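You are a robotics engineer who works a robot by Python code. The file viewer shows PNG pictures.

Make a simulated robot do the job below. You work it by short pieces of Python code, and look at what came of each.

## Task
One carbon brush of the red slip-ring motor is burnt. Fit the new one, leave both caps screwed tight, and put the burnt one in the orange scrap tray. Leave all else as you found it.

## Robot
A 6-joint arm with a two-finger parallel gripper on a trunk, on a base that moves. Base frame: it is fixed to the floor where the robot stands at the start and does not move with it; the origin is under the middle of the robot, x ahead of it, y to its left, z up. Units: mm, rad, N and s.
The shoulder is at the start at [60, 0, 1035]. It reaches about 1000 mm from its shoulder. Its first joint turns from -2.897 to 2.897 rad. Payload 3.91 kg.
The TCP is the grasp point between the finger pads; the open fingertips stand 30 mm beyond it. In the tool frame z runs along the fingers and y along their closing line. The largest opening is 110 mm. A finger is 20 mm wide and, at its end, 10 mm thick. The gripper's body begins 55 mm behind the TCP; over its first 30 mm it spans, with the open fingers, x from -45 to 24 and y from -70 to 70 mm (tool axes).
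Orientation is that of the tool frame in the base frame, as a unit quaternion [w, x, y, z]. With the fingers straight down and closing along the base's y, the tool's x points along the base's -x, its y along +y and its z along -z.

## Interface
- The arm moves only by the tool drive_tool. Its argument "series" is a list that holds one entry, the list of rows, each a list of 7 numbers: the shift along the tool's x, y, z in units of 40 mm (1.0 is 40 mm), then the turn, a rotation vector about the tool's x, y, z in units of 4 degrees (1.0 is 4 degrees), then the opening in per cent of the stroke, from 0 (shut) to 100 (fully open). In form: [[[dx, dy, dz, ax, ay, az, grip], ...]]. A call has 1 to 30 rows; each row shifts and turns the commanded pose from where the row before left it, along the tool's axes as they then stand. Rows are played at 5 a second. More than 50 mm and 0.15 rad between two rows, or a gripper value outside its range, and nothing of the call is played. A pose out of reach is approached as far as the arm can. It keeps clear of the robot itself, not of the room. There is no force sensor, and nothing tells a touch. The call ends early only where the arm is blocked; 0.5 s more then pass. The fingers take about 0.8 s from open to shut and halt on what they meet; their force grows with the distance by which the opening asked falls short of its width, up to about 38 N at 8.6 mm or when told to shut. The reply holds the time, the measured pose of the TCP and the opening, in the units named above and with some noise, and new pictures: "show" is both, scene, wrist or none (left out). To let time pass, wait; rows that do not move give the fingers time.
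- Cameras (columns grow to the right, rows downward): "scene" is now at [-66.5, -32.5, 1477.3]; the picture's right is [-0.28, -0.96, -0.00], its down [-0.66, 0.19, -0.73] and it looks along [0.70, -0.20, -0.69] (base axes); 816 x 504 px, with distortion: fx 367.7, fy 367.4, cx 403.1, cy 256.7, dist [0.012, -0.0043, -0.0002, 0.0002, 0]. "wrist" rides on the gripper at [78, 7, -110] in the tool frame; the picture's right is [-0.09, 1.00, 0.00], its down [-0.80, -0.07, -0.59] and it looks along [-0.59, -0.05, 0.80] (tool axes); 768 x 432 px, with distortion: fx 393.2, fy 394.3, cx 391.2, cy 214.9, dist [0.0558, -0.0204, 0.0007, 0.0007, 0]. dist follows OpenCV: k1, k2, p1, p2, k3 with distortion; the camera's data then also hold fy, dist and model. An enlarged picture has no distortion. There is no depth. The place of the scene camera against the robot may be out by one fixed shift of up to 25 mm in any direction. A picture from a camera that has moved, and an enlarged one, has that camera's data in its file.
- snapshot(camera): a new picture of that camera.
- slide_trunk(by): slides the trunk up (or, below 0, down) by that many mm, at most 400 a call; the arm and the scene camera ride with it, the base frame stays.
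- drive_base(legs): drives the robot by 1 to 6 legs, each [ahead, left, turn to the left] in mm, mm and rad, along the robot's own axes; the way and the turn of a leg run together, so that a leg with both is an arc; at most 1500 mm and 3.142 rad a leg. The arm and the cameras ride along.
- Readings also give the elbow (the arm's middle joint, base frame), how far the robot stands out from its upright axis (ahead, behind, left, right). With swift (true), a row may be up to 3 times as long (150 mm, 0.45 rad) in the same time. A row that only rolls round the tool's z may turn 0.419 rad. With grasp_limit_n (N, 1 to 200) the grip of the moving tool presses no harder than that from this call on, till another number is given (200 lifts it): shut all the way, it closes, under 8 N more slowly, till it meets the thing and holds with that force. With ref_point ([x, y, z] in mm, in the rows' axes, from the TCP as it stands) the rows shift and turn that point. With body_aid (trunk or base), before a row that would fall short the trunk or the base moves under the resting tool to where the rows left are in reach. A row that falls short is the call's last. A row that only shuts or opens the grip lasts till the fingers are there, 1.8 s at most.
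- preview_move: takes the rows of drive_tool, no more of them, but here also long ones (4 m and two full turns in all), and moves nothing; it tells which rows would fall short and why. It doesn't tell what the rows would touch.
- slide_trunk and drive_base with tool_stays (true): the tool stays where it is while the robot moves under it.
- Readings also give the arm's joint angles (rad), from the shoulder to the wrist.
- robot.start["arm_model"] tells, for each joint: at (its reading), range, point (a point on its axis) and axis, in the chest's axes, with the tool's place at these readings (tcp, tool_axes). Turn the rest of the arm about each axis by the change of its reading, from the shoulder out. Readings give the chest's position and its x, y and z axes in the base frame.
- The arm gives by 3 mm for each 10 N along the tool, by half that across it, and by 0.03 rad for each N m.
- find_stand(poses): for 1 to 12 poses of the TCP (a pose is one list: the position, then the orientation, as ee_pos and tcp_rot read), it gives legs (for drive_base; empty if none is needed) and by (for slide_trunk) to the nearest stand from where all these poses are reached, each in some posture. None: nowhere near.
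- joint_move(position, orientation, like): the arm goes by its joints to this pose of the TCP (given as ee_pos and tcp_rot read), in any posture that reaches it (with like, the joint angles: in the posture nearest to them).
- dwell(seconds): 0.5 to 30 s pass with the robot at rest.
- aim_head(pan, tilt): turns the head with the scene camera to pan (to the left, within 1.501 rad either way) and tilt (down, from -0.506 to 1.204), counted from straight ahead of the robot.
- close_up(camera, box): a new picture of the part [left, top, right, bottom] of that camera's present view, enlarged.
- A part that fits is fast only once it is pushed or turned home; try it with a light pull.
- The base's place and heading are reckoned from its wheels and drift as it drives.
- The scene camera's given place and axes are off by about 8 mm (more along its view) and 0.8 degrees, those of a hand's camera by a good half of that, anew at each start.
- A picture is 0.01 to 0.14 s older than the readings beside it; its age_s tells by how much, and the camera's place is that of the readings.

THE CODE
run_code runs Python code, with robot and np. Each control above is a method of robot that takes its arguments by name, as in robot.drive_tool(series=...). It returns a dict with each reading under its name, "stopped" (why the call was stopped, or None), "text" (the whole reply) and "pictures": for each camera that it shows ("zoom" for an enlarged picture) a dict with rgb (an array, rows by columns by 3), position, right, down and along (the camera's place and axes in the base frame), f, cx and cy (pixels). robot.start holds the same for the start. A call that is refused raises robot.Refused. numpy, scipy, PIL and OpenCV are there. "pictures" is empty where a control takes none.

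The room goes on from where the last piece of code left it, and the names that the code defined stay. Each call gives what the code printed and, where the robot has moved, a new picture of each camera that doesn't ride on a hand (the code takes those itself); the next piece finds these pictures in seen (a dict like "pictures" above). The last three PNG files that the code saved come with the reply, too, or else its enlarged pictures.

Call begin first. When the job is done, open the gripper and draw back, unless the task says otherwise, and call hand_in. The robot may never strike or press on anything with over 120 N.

Request:
begin()

```text
The code runs in /workdir/runs/start0.
time: 0.0
ee_pos: [88.6, -448.1, 1138.7]
tcp_rot: [0.0, 0.001, 1.0, 0.0]
gripper_width: 110.0
joint angles: [1.361, 0.342, 0.0, 1.405, 0.0, 1.393, -1.361]
elbow: [81.9, -95.4, 1455.9]
trunk travel left (down, up): [-450.0, 90.0]
robot x, y, heading: [-1.6, 2.5, 0.002]
stands out: [280.0, 280.0, 280.0, 518.0]
chest position: [-0.3, -1.0, 1034.8]
chest axes: [[1.0, 0.0, 0.0003], [0.0, 1.0, 0.0013], [-0.0003, -0.0013, 1.0]]
head pan, tilt: [-0.286, 0.757]
at 0 s; pictures: scene
```

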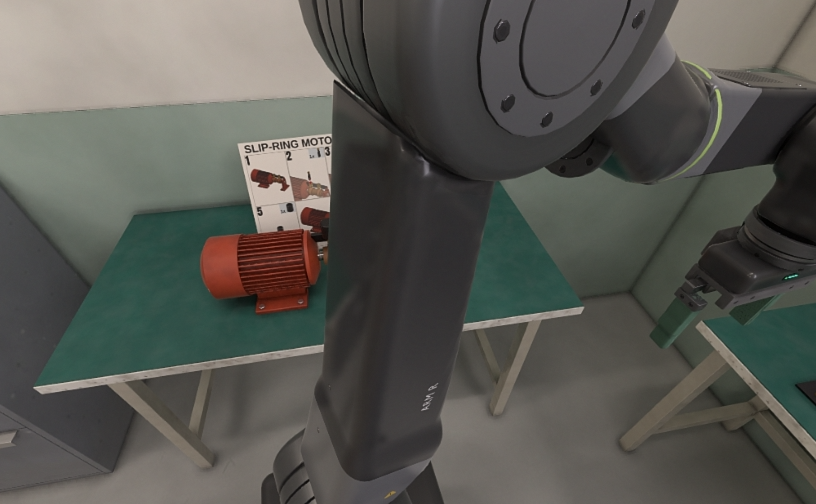

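```python
import json
for k,v in robot.start.items():
    if k!='pictures': print(k, v)
print({k:{a:(b if a!='rgb' else b.shape) for a,b in v.items()} for k,v in robot.start['pictures'].items()})
r=robot.snapshot(camera='wrist')
print(r['text'])
from PIL import Image
Image.fromarray(r['pictures']['wrist']['rgb']).save('w.png')
print({a:(b if a!='rgb' else b.shape) for a,b in r['pictures']['wrist'].items()})
```

```text
stopped None
text time: 0.0
ee_pos: [88.6, -448.1, 1138.7]
tcp_rot: [0.0, 0.001, 1.0, 0.0]
gripper_width: 110.0
joint angles: [1.361, 0.342, 0.0, 1.405, 0.0, 1.393, -1.361]
elbow: [81.9, -95.4, 1455.9]
trunk travel left (down, up): [-450.0, 90.0]
robot x, y, heading: [-1.6, 2.5, 0.002]
stands out: [280.0, 280.0, 280.0, 518.0]
chest position: [-0.3, -1.0, 1034.8]
chest axes: [[1.0, 0.0, 0.0003], [0.0, 1.0, 0.0013], [-0.0003, -0.0013, 1.0]]
head pan, tilt: [-0.286, 0.757]
time 0.0
ee_pos [88.6, -448.1, 1138.7]
tcp_rot [0.0, 0.001, 1.0, 0.0]
gripper_width 110.0
joint angles [1.361, 0.342, 0.0, 1.405, 0.0, 1.393, -1.361]
elbow [81.9, -95.4, 1455.9]
trunk travel left (down, up) [-450.0, 90.0]
robot x, y, heading [-1.6, 2.5, 0.002]
stands out [280.0, 280.0, 280.0, 518.0]
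chest position [-0.3, -1.0, 1034.8]
chest axes [[1.0, 0.0, 0.0003], [0.0, 1.0, 0.0013], [-0.0003, -0.0013, 1.0]]
head pan, tilt [-0.286, 0.757]
arm_model {'at': [1.36188, 0.34226, 0.0, 1.40569, -0.00052, 1.3933, -1.36066], 'range': [[-2.86234, 2.86234], [-1.46608, 2.05949], [0.0, 0.0], [0.03491, 2.6529], [-2.86234, 2.86234], [-2.00713, 2.00713], [-3.00197, 3.00197]], 'point': [[60.3, 1.1, -179.9], [60.3, 1.3, 0.1], [69.4, -40.9, 121.7], [80.6, -93.2, 422.1], [102.3, -195.6, 352.7], [88.6, -444.9, 309.9], [88.6, -445.1, 239.9]], 'axis': [[-0.0003, -0.0013, -1.0], [0.9782, 0.2075, -0.0006], [0.0, 0.0, 0.0], [0.9782, 0.2075, -0.0006], [0.2042, -0.9632, -0.175], [0.9782, 0.2076, -0.0011], [-0.0007, -0.0019, -1.0]], 'slides': [False, False, False, False, False, False, False], 'tcp': [88.5, -445.3, 104.9], 'tool_axes': [[-1.0, 0.0011, 0.0007], [0.0011, 1.0, -0.0019], [-0.0007, -0.0019, -1.0]]}
{'scene': {'position': array([ -66.5,  -32.5, 1477.3]), 'right': array([-0.2822, -0.9593, -0.0013]), 'down': array([-0.6584,  0.1947, -0.7271]), 'along': array([ 0.6978, -0.2043, -0.6866]), 'f': 367.7, 'cx': 403.1, 'cy': 256.7, 'fy': 367.4, 'dist': array([ 0.012 , -0.0043, -0.0002,  0.0002,  0.    ]), 'model': 'radial', 'age_s': 0.069, 'rgb': (504, 816, 3)}, 'wrist': {'position': array([  10.3, -442.1, 1247.8]), 'right': array([0.0897, 0.9959, 0.0013]), 'down': array([ 0.8002, -0.0727,  0.5954]), 'along': array([ 0.5931, -0.0524, -0.8034]), 'f': 393.2, 'cx': 391.2, 'cy': 214.9, 'fy': 394.3, 'dist': array([ 0.0558, -0.0204,  0.0007,  0.0007,  0.    ]), 'model': 'radial', 'age_s': 0.088, 'rgb': (432, 768, 3)}}
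taken
{'position': array([  10.3, -442.1, 1247.8]), 'right': array([0.0897, 0.9959, 0.0013]), 'down': array([ 0.8002, -0.0727,  0.5954]), 'along': array([ 0.5931, -0.0524, -0.8034]), 'f': 393.2, 'cx': 391.2, 'cy': 214.9, 'fy': 394.3, 'dist': array([ 0.0558, -0.0204,  0.0007,  0.0007,  0.    ]), 'model': 'radial', 'age_s': 0.088, 'rgb': (432, 768, 3)}
at 0 s; pictures: w.png
```

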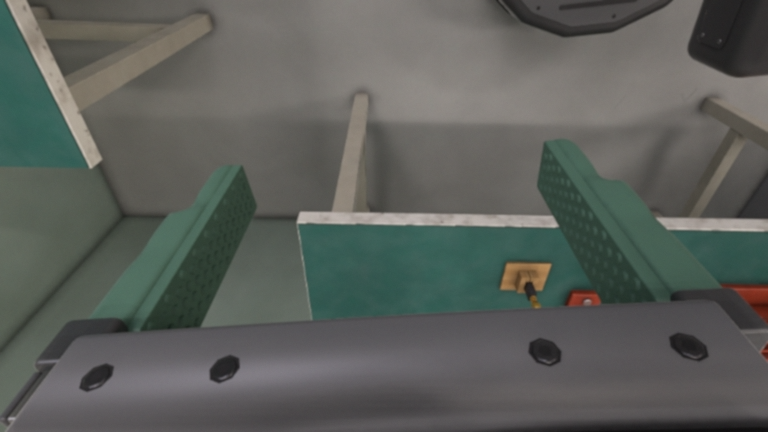

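```python
import numpy as np, cv2, time
from PIL import Image
from scipy.spatial.transform import Rotation as Rot
np.set_printoptions(precision=3, suppress=True, linewidth=160)
def q2R(q): return Rot.from_quat([q[1],q[2],q[3],q[0]]).as_matrix()
def R2q(R):
    x,y,z,w=Rot.from_matrix(R).as_quat(); return [float(w),float(x),float(y),float(z)]
S={'p':np.array(robot.start['ee_pos'],float),'R':q2R(robot.start['tcp_rot']),'g':100.0,'last':robot.start}
def upd(r):
    S['last']=r
    if 'ee_pos' in r:
        S['p']=np.array(r['ee_pos'],float); S['R']=q2R(r['tcp_rot'])
    return r
def brief(r):
    print('t',r.get('time'),'pos',r.get('ee_pos'),'rot',r.get('tcp_rot'),'w',r.get('gripper_width'),'stop',r.get('stopped'),'j',r.get('joint angles'))
def mkrows(p0,R0,p1,R1,g,step=40.,astep=0.12):
    d=np.array(p1,float)-p0
    rv=Rot.from_matrix(R0.T@R1).as_rotvec()
    n=max(1,int(np.ceil(np.linalg.norm(d)/step)),int(np.ceil(np.linalg.norm(rv)/astep)))
    rows=[];R=R0.copy()
    for i in range(n):
        dl=R.T@(d/n)
        rows.append([*(dl/40.),*(np.degrees(rv/n)/4.),g])
        R=R@Rot.from_rotvec(rv/n).as_matrix()
    return [[float(x) for x in r] for r in rows]
def save(pic,name,scale=1):
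    im=Image.fromarray(pic['rgb'])
    if scale!=1: im=im.resize((int(im.width*scale),int(im.height*scale)),Image.LANCZOS)
    im.save(name)
def ray(pic,u,v):
    K=np.array([[pic['f'],0,pic['cx']],[0,pic.get('fy',pic['f']),pic['cy']],[0,0,1]],float)
    dist=pic.get('dist',None)
    if dist is not None:
        xy=cv2.undistortPoints(np.array([[[u,v]]],float),K,np.array(dist,float))[0,0]
    else: xy=np.array([(u-K[0,2])/K[0,0],(v-K[1,2])/K[1,1]])
    d=np.array(pic['right'])*xy[0]+np.array(pic['down'])*xy[1]+np.array(pic['along'])
    return np.array(pic['position'],float),d/np.linalg.norm(d)
def hit(pic,u,v,z):
    o,d=ray(pic,u,v); return o+d*(z-o[2])/d[2]
def proj(pic,P):
    P=np.atleast_2d(np.array(P,float))-np.array(pic['position'])
    c=np.stack([P@np.array(pic['right']),P@np.array(pic['down']),P@np.array(pic['along'])],1)
    K=np.array([[pic['f'],0,pic['cx']],[0,pic.get('fy',pic['f']),pic['cy']],[0,0,1]],float)
    dist=pic.get('dist',None)
    uv,_=cv2.projectPoints(c,np.zeros(3),np.zeros(3),K,np.array(dist if dist is not None else [0]*5,float))
    return uv[:,0,:]
def tri(obs):
    A=np.zeros((3,3));b=np.zeros(3);rs=[]
    for pic,u,v in obs:
        o,d=ray(pic,u,v);M=np.eye(3)-np.outer(d,d);A+=M;b+=M@o;rs.append((o,M))
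    X=np.linalg.solve(A,b)
    return X,[round(float(np.linalg.norm(M@(X-o))),2) for o,M in rs]
RD=q2R([0,0,1,0])
rows=mkrows(S['p'],S['R'],[100,-800,1150],RD,100)
pv=robot.preview_move(series=[rows]);print(pv['text'])
r=upd(robot.drive_tool(series=[rows]));print(r['text'])
r=robot.aim_head(pan=-0.1,tilt=0.7)
```

```text
would fall short: row 8, 9 (row 8: joint 3 at its end (1 is at the shoulder); short by 36.0 mm and 0.0 rad; no clear posture reaches the last pose from here; it does with the base 0.0 mm ahead and -200.0 to the left; with body_aid the robot looks for a place from which the rows are in reach)
time: 2.8
ee_pos: [96.9, -722.2, 1148.9]
tcp_rot: [0.0, 0.001, 1.0, 0.0]
gripper_width: 110.0
joint angles: [1.429, 1.115, 0.0, 0.077, 0.0, 1.946, -1.428]
elbow: [112.8, -361.9, 1269.2]
out of reach, approached as far as the arm can: row 8 (row 8: joint 3 at its end (1 is at the shoulder); short by 36.0 mm and 0.0 rad)
joints allow a turn about the tool's z of: [4.363, -1.571]
trunk travel left (down, up): [-450.0, 90.0]
robot x, y, heading: [-1.6, 2.5, 0.002]
stands out: [280.0, 280.0, 280.0, 793.0]
chest position: [-0.5, -3.3, 1035.6]
chest axes: [[1.0, 0.0, 0.0003], [0.0, 1.0, 0.0024], [-0.0003, -0.0024, 1.0]]
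head pan, tilt: [-0.286, 0.757]
at 4 s; pictures: scene
```

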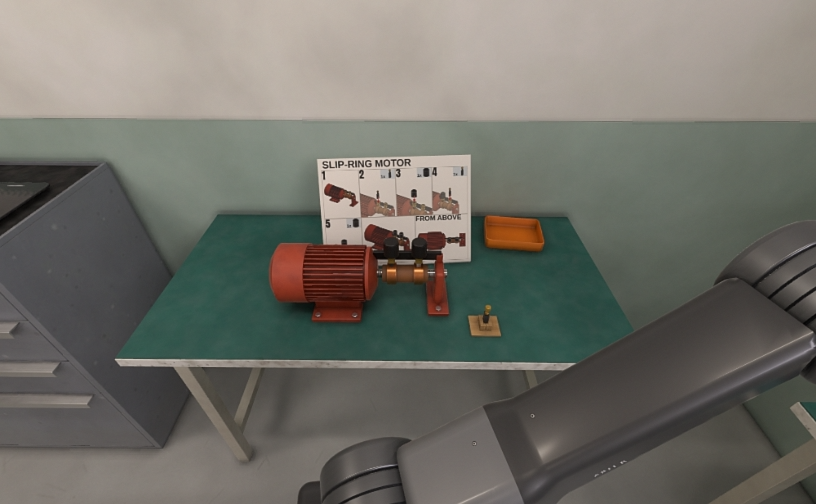

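```python
sc0=seen['scene']
r=robot.close_up(camera='scene',box=[310,148,480,268]);z1=r['pictures']['zoom'];save(z1,'a.png');print(z1['rgb'].shape)
r=robot.close_up(camera='scene',box=[350,220,520,345]);z2=r['pictures']['zoom'];save(z2,'b.png')
r=robot.close_up(camera='scene',box=[360,225,460,295]);z3=r['pictures']['zoom'];save(z3,'c.png')
print({a:(b if a!='rgb' else b.shape) for a,b in z1.items()})
```

```text
(504, 816, 3)
{'position': array([ -58.8,  -15.3, 1483.6]), 'right': array([-0.101, -0.995, -0.003]), 'down': array([-0.64 ,  0.067, -0.765]), 'along': array([ 0.761, -0.076, -0.644]), 'f': 1543.5, 'cx': 441.9, 'cy': 456.0, 'age_s': 0.094, 'rgb': (504, 816, 3)}
at 4 s; pictures: a.png, b.png, c.png
```

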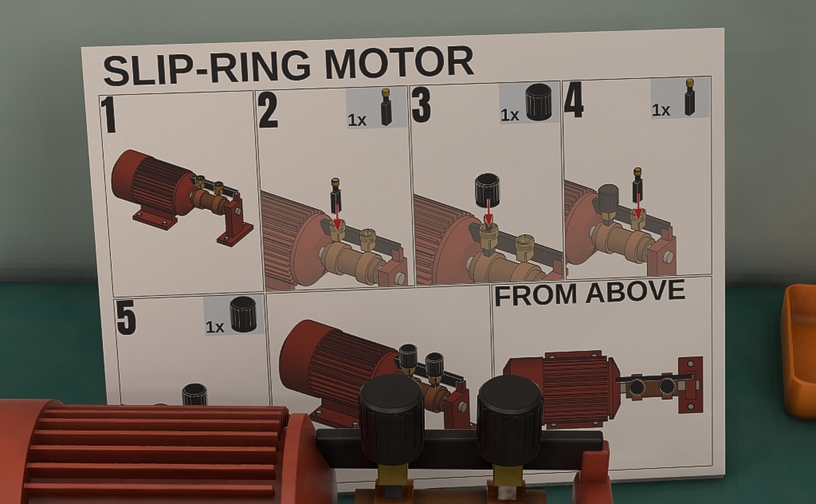

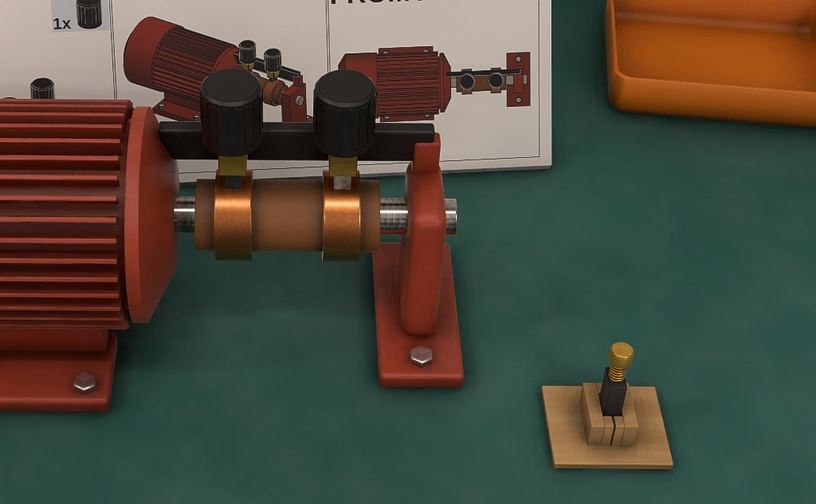

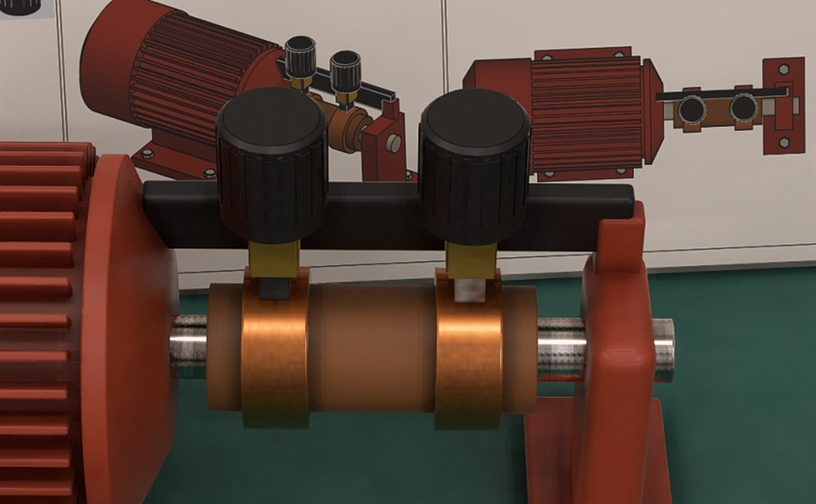

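```python
r=robot.close_up(camera='scene',box=[355,165,470,220]);save(r['pictures']['zoom'],'a.png',1.5)
r=robot.close_up(camera='scene',box=[380,250,430,281]);save(r['pictures']['zoom'],'b.png')
r=robot.close_up(camera='scene',box=[455,298,520,340]);save(r['pictures']['zoom'],'c.png')
```

```text
at 4 s; pictures: a.png, b.png, c.png
```

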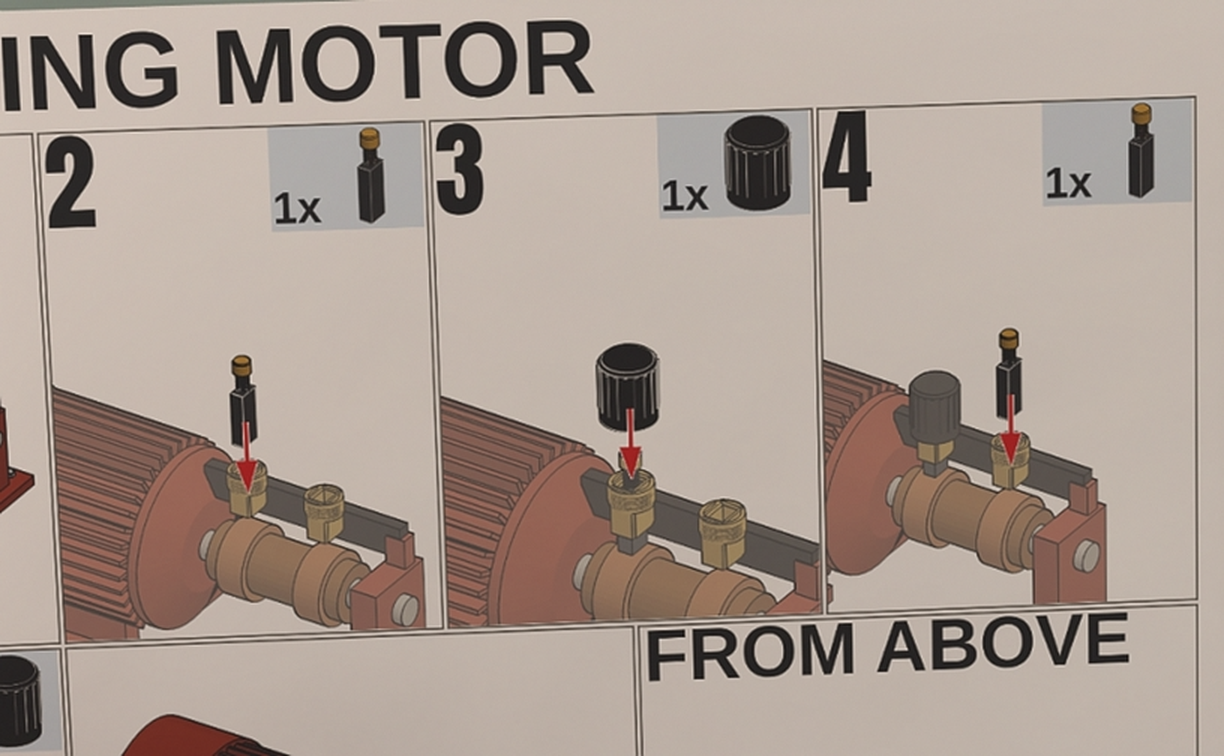

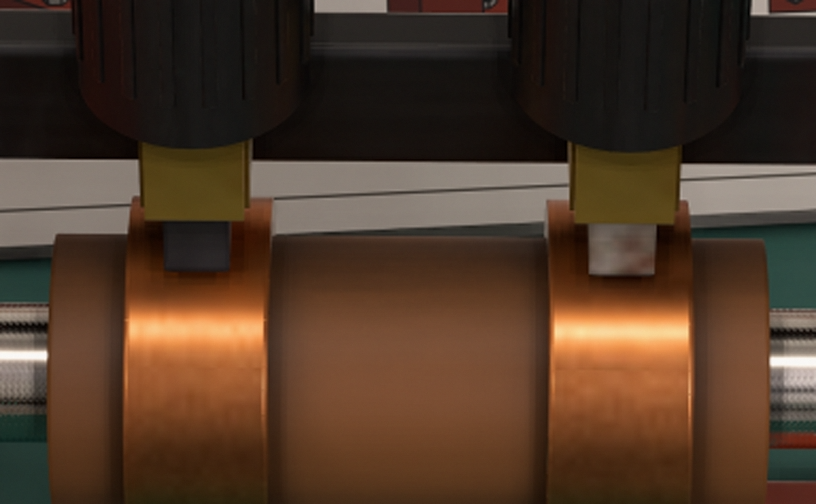

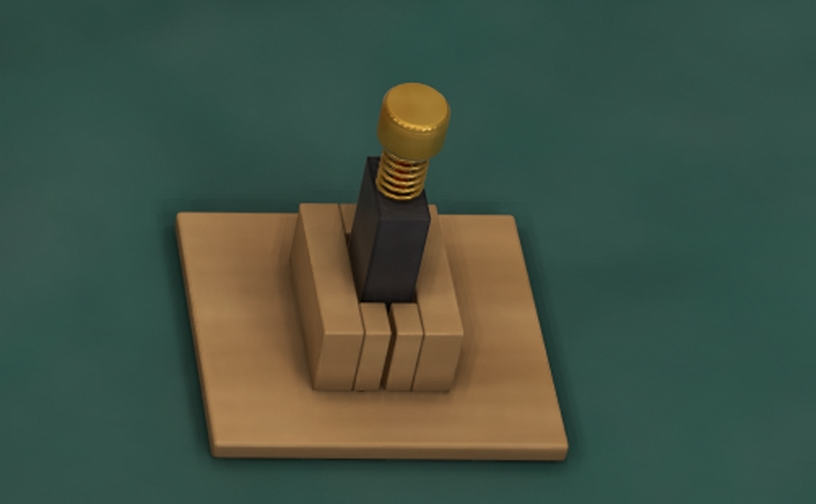

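```python
s0=robot.start['pictures']['scene'];w0=robot.start['pictures']['wrist']
print(tri([(s0,583,307),(w0,298,224)]))
print(tri([(sc0,472,335),(w0,551,263)]),tri([(sc0,501,336),(w0,505,263)]))
for z in (750,800,850):
  print(z)
  for n,(u,v) in dict(fl=(116,359),bl=(219,214),br=(568,217),stand=(485,326),ped=(438,315),tray=(514,240),card_l=(326,267),card_r=(471,261)).items(): print('  ',n,hit(sc0,u,v,z))
```

```text
(array([ 359.449, -613.879,  773.229]), [4.5, 4.5])
(array([ 464.414, -228.938,  788.595]), [1.29, 1.29]) (array([ 461.078, -298.688,  783.114]), [3.25, 3.25])
750
   fl [510.272 599.47  750.   ]
   bl [1114.31  532.18  750.  ]
   br [ 964.626 -703.318  750.   ]
   stand [ 516.094 -279.731  750.   ]
   ped [ 564.137 -167.982  750.   ]
   tray [ 854.98  -470.215  750.   ]
   card_l [784.736 133.446 750.   ]
   card_r [ 766.531 -305.438  750.   ]
800
   fl [471.486 557.569 800.   ]
   bl [1034.354  494.865  800.   ]
   br [ 894.872 -656.425  800.   ]
   stand [ 476.911 -261.708  800.   ]
   ped [ 521.679 -157.576  800.   ]
   tray [ 792.699 -439.209  800.   ]
   card_l [727.243 123.308 800.   ]
   card_r [ 710.278 -285.663  800.   ]
850
   fl [432.7   515.668 850.   ]
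   bl [954.399 457.55  850.   ]
   br [ 825.119 -609.532  850.   ]
   stand [ 437.728 -243.686  850.   ]
   ped [ 479.222 -147.169  850.   ]
   tray [ 730.419 -408.203  850.   ]
   card_l [669.75 113.17 850.  ]
   card_r [ 654.026 -265.889  850.   ]
at 4 s; pictures: none, as the robot has not moved
```

```python
print('right table corner',hit(s0,697,325,785), 'its leg',hit(s0,627,448,0),'bench legs',hit(s0,497,413,0),hit(s0,205,463,0))
def go(p=None,R=None,g=None,step=40.,astep=0.12,show=None,quiet=False,**kw):
    p0,R0=S['p'].copy(),S['R'].copy()
    if 'cp' in S: p0,R0=S['cp'].copy(),S['cR'].copy()
    p1=p0 if p is None else np.array(p,float); R1=R0 if R is None else R
    if g is not None: S['g']=float(g)
    rows=mkrows(p0,R0,p1,R1,S['g'],step,astep)
    for i in range(0,len(rows),30):
        a=dict(series=[rows[i:i+30]],**kw)
        if show: a['show']=show
        r=upd(robot.drive_tool(**a))
        if r.get('stopped') or 'out of reach' in r['text']:
            print('!!',r['text']); S.pop('cp',None); S.pop('cR',None); return r
    S['cp'],S['cR']=p1.copy(),R1.copy()
    if not quiet: brief(r); print('   err',S['p']-p1, np.degrees(Rot.from_matrix(S['R']@R1.T).as_rotvec()))
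    return r
def unc(): S.pop('cp',None); S.pop('cR',None)
r=go([90,-430,1170],RD)
r=upd(robot.drive_base(legs=[[30,-220,0],[0,0,1.2]]));unc();print(r['text'])
r=robot.aim_head(pan=-1.1,tilt=0.72)
```

```text
right table corner [ 229.924 -815.819  785.   ] its leg [ 191.959 -982.437    0.   ] bench legs [ 447.76  -575.598    0.   ] [584.423 533.917   0.   ]
t 6.2 pos [89.3, -432.4, 1168.5] rot [0.0, 0.001, 1.0, 0.001] w 110.0 stop None j [1.349, 0.288, 0.0, 1.391, 0.0, 1.463, -1.347]
   err [-0.7 -2.4 -1.5] [ 0.115  0.    -0.115]
time: 10.8
ee_pos: [464.3, -284.6, 1168.3]
tcp_rot: [0.0, -0.568, 0.823, 0.001]
gripper_width: 110.0
joint angles: [1.349, 0.288, 0.0, 1.389, 0.0, 1.464, -1.347]
elbow: [125.3, -169.3, 1461.4]
trunk travel left (down, up): [-450.0, 90.0]
robot x, y, heading: [29.6, -214.2, 1.206]
stands out: [280.0, 280.0, 280.0, 502.0]
chest position: [30.4, -215.4, 1036.0]
chest axes: [[0.3551, 0.9348, 0.0003], [-0.9348, 0.3551, 0.0012], [0.001, -0.0007, 1.0]]
head pan, tilt: [-0.101, 0.7]
at 13 s; pictures: scene
```

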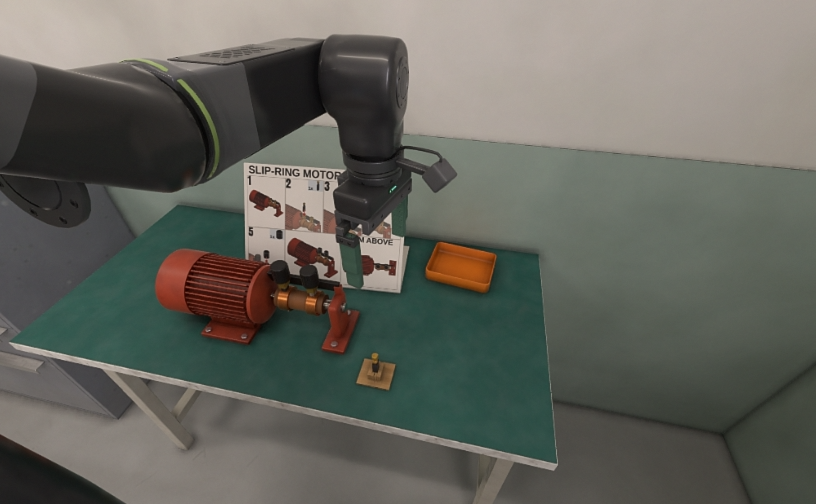

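```python
sc1=seen['scene']
print('capR',tri([(sc0,420,241),(sc1,308,270)]),'capL',tri([(sc0,392,241),(sc1,279,265)]))
def Rz(a): return Rot.from_euler('z',a).as_matrix()
def RT(yaw,tilt=0.):
    # tilt>0: camera side goes down / fingers point away from the camera side
    return Rz(yaw)@Rot.from_euler('y',-tilt).as_matrix()@RD
PICS={}
def wp(name,sv=True,scale=1):
    r=robot.snapshot(camera='wrist');p=r['pictures']['wrist'];p['tp']=S['p'].copy();p['tR']=S['R'].copy();PICS[name]=p
    if sv: save(p,name+'.png',scale)
    return p
def zoom(cam,box,name,scale=1):
    r=robot.close_up(camera=cam,box=[int(b) for b in box]);p=r['pictures']['zoom'];p['tp']=S['p'].copy();p['tR']=S['R'].copy();PICS[name]=p;save(p,name+'.png',scale);return p
r=go([520,-150,1100],RT(-0.12))
p=wp('w1',scale=1.5)
```

```text
capR (array([ 586.78 , -117.433,  980.592]), [0.37, 0.37]) capL (array([594.781, -55.067, 980.006]), [0.81, 0.81])
t 15.4 pos [521.2, -149.1, 1099.1] rot [-0.002, 0.063, 0.998, 0.0] w 110.0 stop None j [1.047, 0.422, 0.0, 1.415, 0.0, 1.304, 0.288]
   err [ 1.2  0.9 -0.9] [ 0.014  0.229 -0.349]
at 15 s; pictures: scene, w1.png
```

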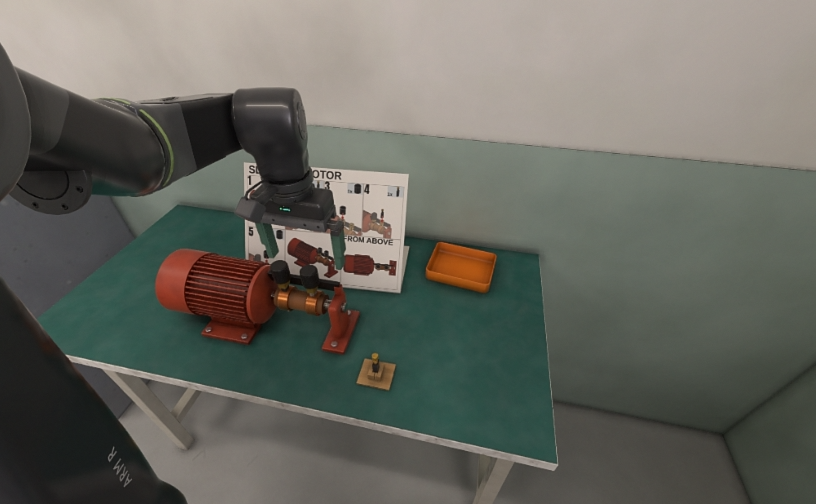

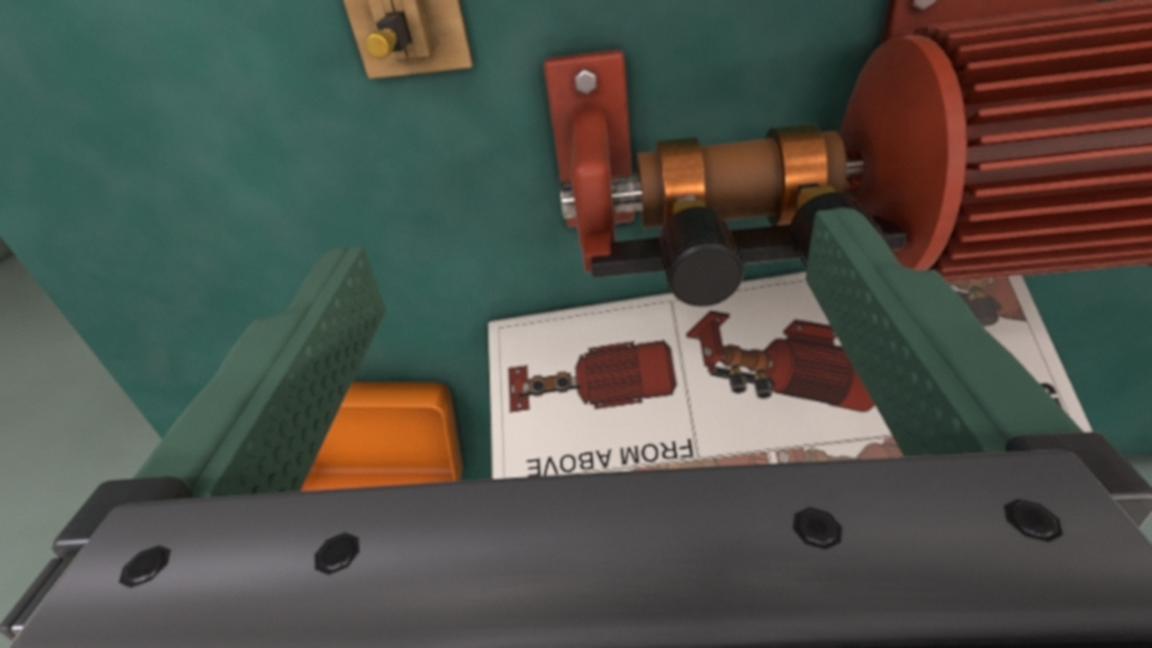

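```python
views=[]
for i,(pos,yaw) in enumerate([([587,-117,1060],-0.12),([587,-117,1060],0.65),([587,-117,1060],1.45),([587,-117,1060],2.2),([587,-117,1060],-0.9),([587,-117,1060],-1.69),([587,-117,1060],-2.4)]):
    if i==4: go(pos,RT(0.6),quiet=True)
    r=go(pos,RT(yaw),astep=0.14)
    r=upd(robot.dwell(seconds=0.5))
    p=wp('v%d'%i,sv=False);views.append('v%d'%i)
def mont(names,out,cols=2,scale=1):
    ims=[PICS[n]['rgb'] for n in names]
    while len(ims)%cols: ims.append(np.zeros_like(ims[0]))
    im=np.vstack([np.hstack(ims[i:i+cols]) for i in range(0,len(ims),cols)])
    im=Image.fromarray(im)
    if scale!=1: im=im.resize((int(im.width*scale),int(im.height*scale)),Image.LANCZOS)
    im.save(out)
mont(views[:4],'a.png');mont(views[4:],'b.png')
```

```text
t 16.8 pos [588.2, -116.1, 1059.2] rot [-0.001, 0.062, 0.998, 0.0] w 110.0 stop None j [1.007, 0.607, 0.0, 1.258, 0.0, 1.278, 0.323]
   err [ 1.2  0.9 -0.8] [ 0.007  0.114 -0.234]
t 19.0 pos [588.1, -117.4, 1059.9] rot [0.0, -0.319, 0.948, 0.001] w 110.0 stop None j [1.009, 0.606, 0.0, 1.258, 0.002, 1.274, -0.45]
   err [ 1.1 -0.4 -0.1] [ 0.109  0.037 -0.046]
t 21.2 pos [588.2, -117.0, 1060.0] rot [0.001, -0.662, 0.75, 0.001] w 110.0 stop None j [1.009, 0.606, 0.0, 1.26, 0.002, 1.274, -1.248]
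   err [1.2 0.  0. ] [ 0.162 -0.01  -0.211]
t 23.3 pos [587.6, -115.6, 1060.4] rot [0.003, 0.89, -0.455, -0.001] w 110.0 stop None j [1.005, 0.607, 0.0, 1.257, -0.005, 1.279, -1.993]
   err [0.6 1.4 0.4] [-0.255  0.258 -0.206]
t 29.6 pos [587.7, -117.1, 1059.3] rot [-0.001, 0.436, 0.9, -0.002] w 110.0 stop None j [1.007, 0.606, 0.0, 1.257, -0.002, 1.279, 1.107]
   err [ 0.7 -0.1 -0.7] [-0.157  0.203 -0.129]
t 31.6 pos [588.3, -117.1, 1059.6] rot [0.0, 0.75, 0.662, -0.001] w 110.0 stop None j [1.009, 0.607, 0.0, 1.255, -0.002, 1.283, 1.897]
   err [ 1.3 -0.1 -0.4] [-0.076  0.086 -0.303]
t 33.6 pos [588.1, -117.3, 1059.1] rot [-0.001, 0.934, 0.358, -0.001] w 110.0 stop None j [1.009, 0.607, 0.0, 1.255, 0.002, 1.279, 2.604]
   err [ 1.1 -0.3 -0.9] [ 0.065  0.148 -0.547]
at 34 s; pictures: scene, a.png, b.png
```

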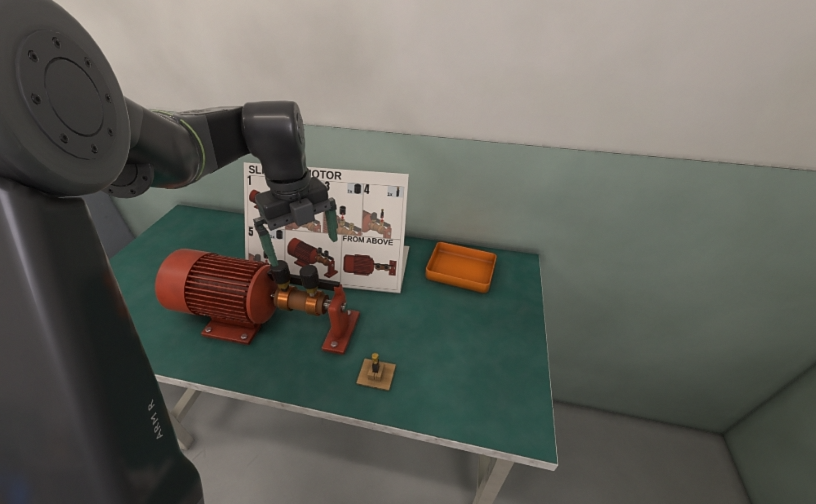

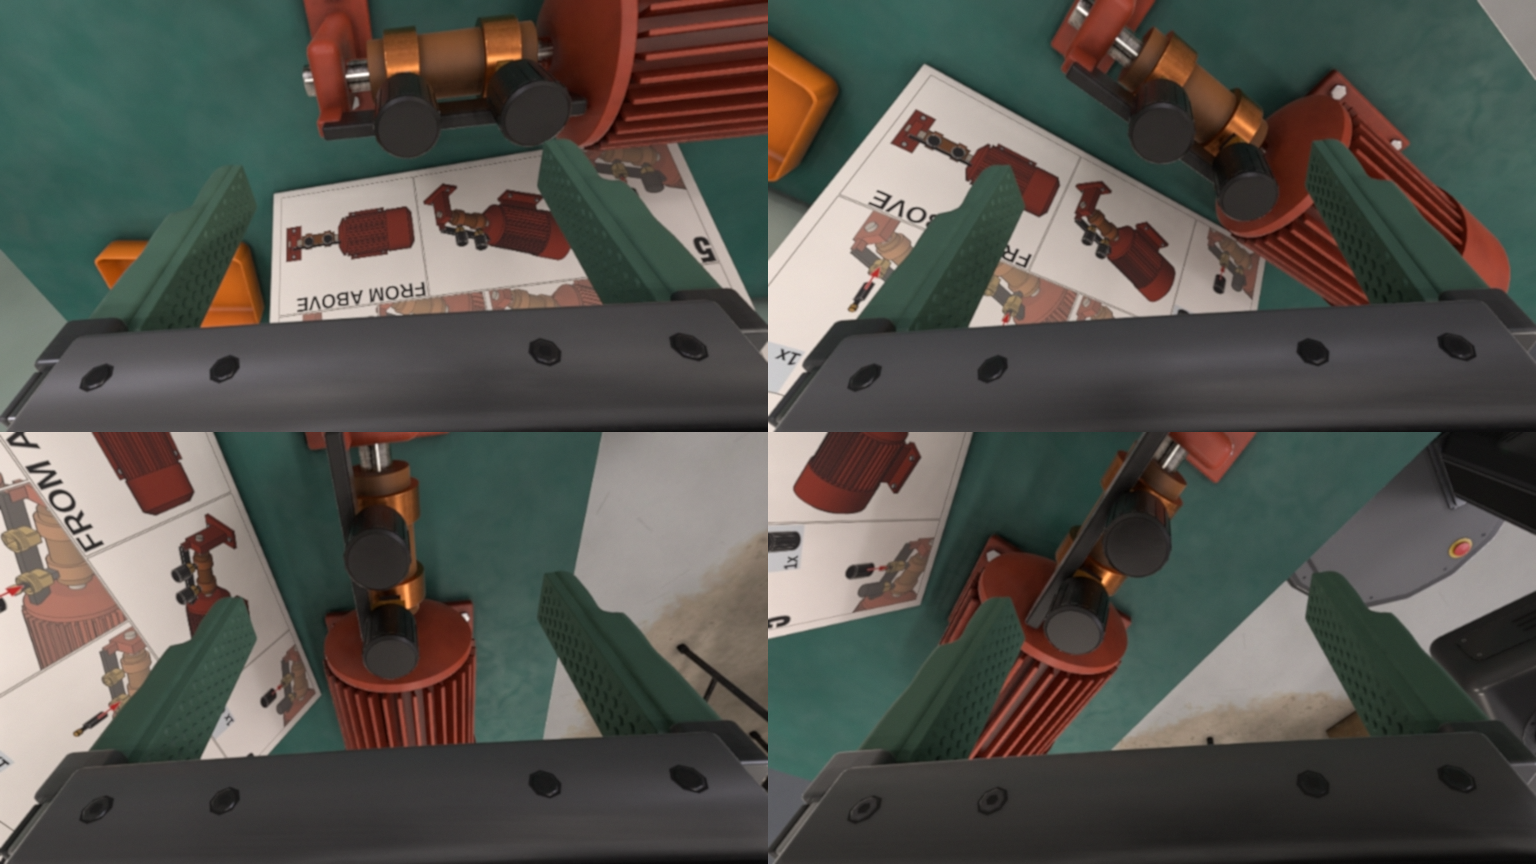

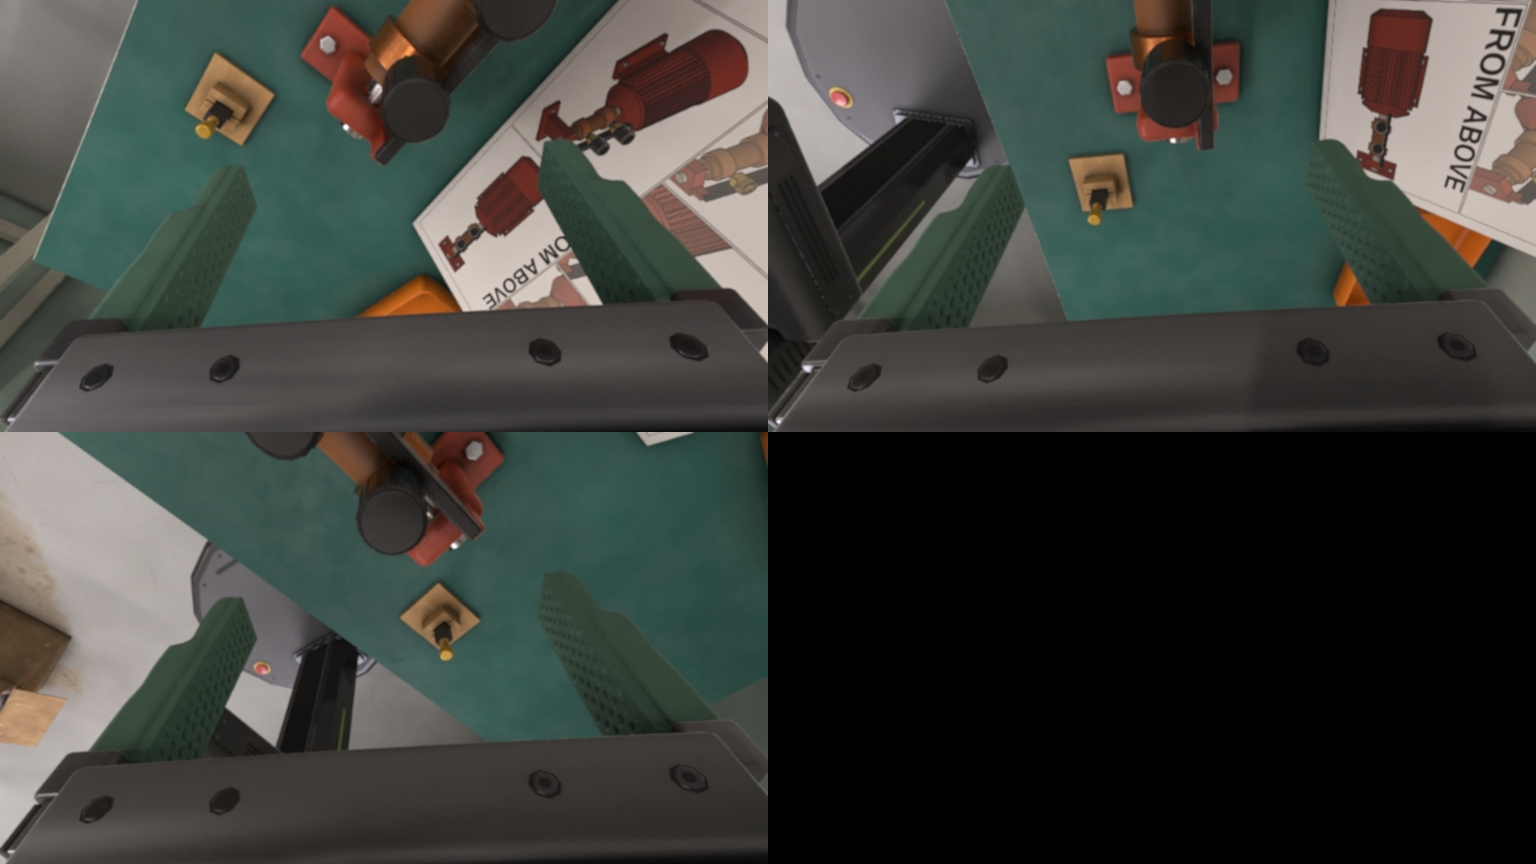

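```python
go([587,-117,1070],RT(-1.0),quiet=True)
lst=[([560,-200,1070],-0.12,0),([480,-260,1000],-0.12,0),([470,-260,950],-0.12,0.35),([470,-260,950],-0.9,0),([470,-260,950],0.7,0),([560,-200,1080],-0.12,0.0),([560,-120,1060],-0.12,0.45),([560,-100,1070],-0.12,-0.3)]
for i,(pos,yaw,t) in enumerate(lst):
    r=go(pos,RT(yaw,t),astep=0.14)
    r=upd(robot.dwell(seconds=0.5))
    p=wp('u%d'%i,sv=False);views.append('u%d'%i)
mont(views[7:11],'a.png');mont(views[11:],'b.png')
```

```text
t 38.8 pos [561.8, -201.3, 1070.2] rot [0.0, 0.059, 0.998, 0.001] w 110.0 stop None j [1.162, 0.539, 0.0, 1.333, 0.003, 1.265, 0.164]
   err [ 1.8 -1.3  0.2] [ 0.114 -0.007  0.109]
t 40.8 pos [481.0, -259.4, 998.8] rot [0.0, 0.06, 0.998, 0.001] w 110.0 stop None j [1.292, 0.489, 0.0, 1.642, 0.003, 1.009, 0.035]
   err [ 1.   0.6 -1.2] [ 0.114 -0.007 -0.005]
t 42.4 pos [469.4, -258.8, 948.8] rot [0.175, 0.061, 0.983, -0.013] w 110.0 stop None j [1.281, 0.468, 0.0, 1.946, -0.054, 0.374, 0.096]
   err [-0.6  1.2 -1.2] [-0.257 -0.12  -0.269]
t 44.8 pos [469.8, -259.3, 949.2] rot [0.001, 0.436, 0.9, -0.002] w 110.0 stop None j [1.29, 0.557, 0.0, 1.723, -0.003, 0.862, 0.822]
   err [-0.2  0.7 -0.8] [-0.256 -0.003 -0.129]
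t 48.2 pos [470.0, -260.3, 949.1] rot [-0.001, -0.344, 0.939, -0.003] w 110.0 stop None j [1.288, 0.559, 0.0, 1.721, -0.007, 0.86, -0.777]
   err [ 0.  -0.3 -0.9] [-0.362 -0.01   0.133]
t 50.4 pos [560.7, -199.2, 1079.8] rot [0.0, 0.062, 0.998, -0.002] w 110.0 stop None j [1.155, 0.529, 0.0, 1.319, -0.003, 1.295, 0.176]
   err [ 0.7  0.8 -0.2] [-0.229  0.014 -0.234]
t 52.9 pos [560.9, -121.3, 1059.9] rot [0.221, 0.061, 0.973, -0.018] w 110.0 stop None j [0.941, 0.403, 0.0, 1.684, -0.286, 0.656, 0.585]
   err [ 0.9 -1.3 -0.1] [-0.439  0.216 -0.405]
t 55.1 pos [560.6, -98.8, 1070.1] rot [-0.152, 0.06, 0.987, 0.009] w 110.0 stop None j [1.004, 0.677, 0.0, 1.121, 0.094, 1.634, 0.319]
   err [0.6 1.2 0.1] [ 0.012  0.32  -0.078]
at 56 s; pictures: scene, a.png, b.png
```

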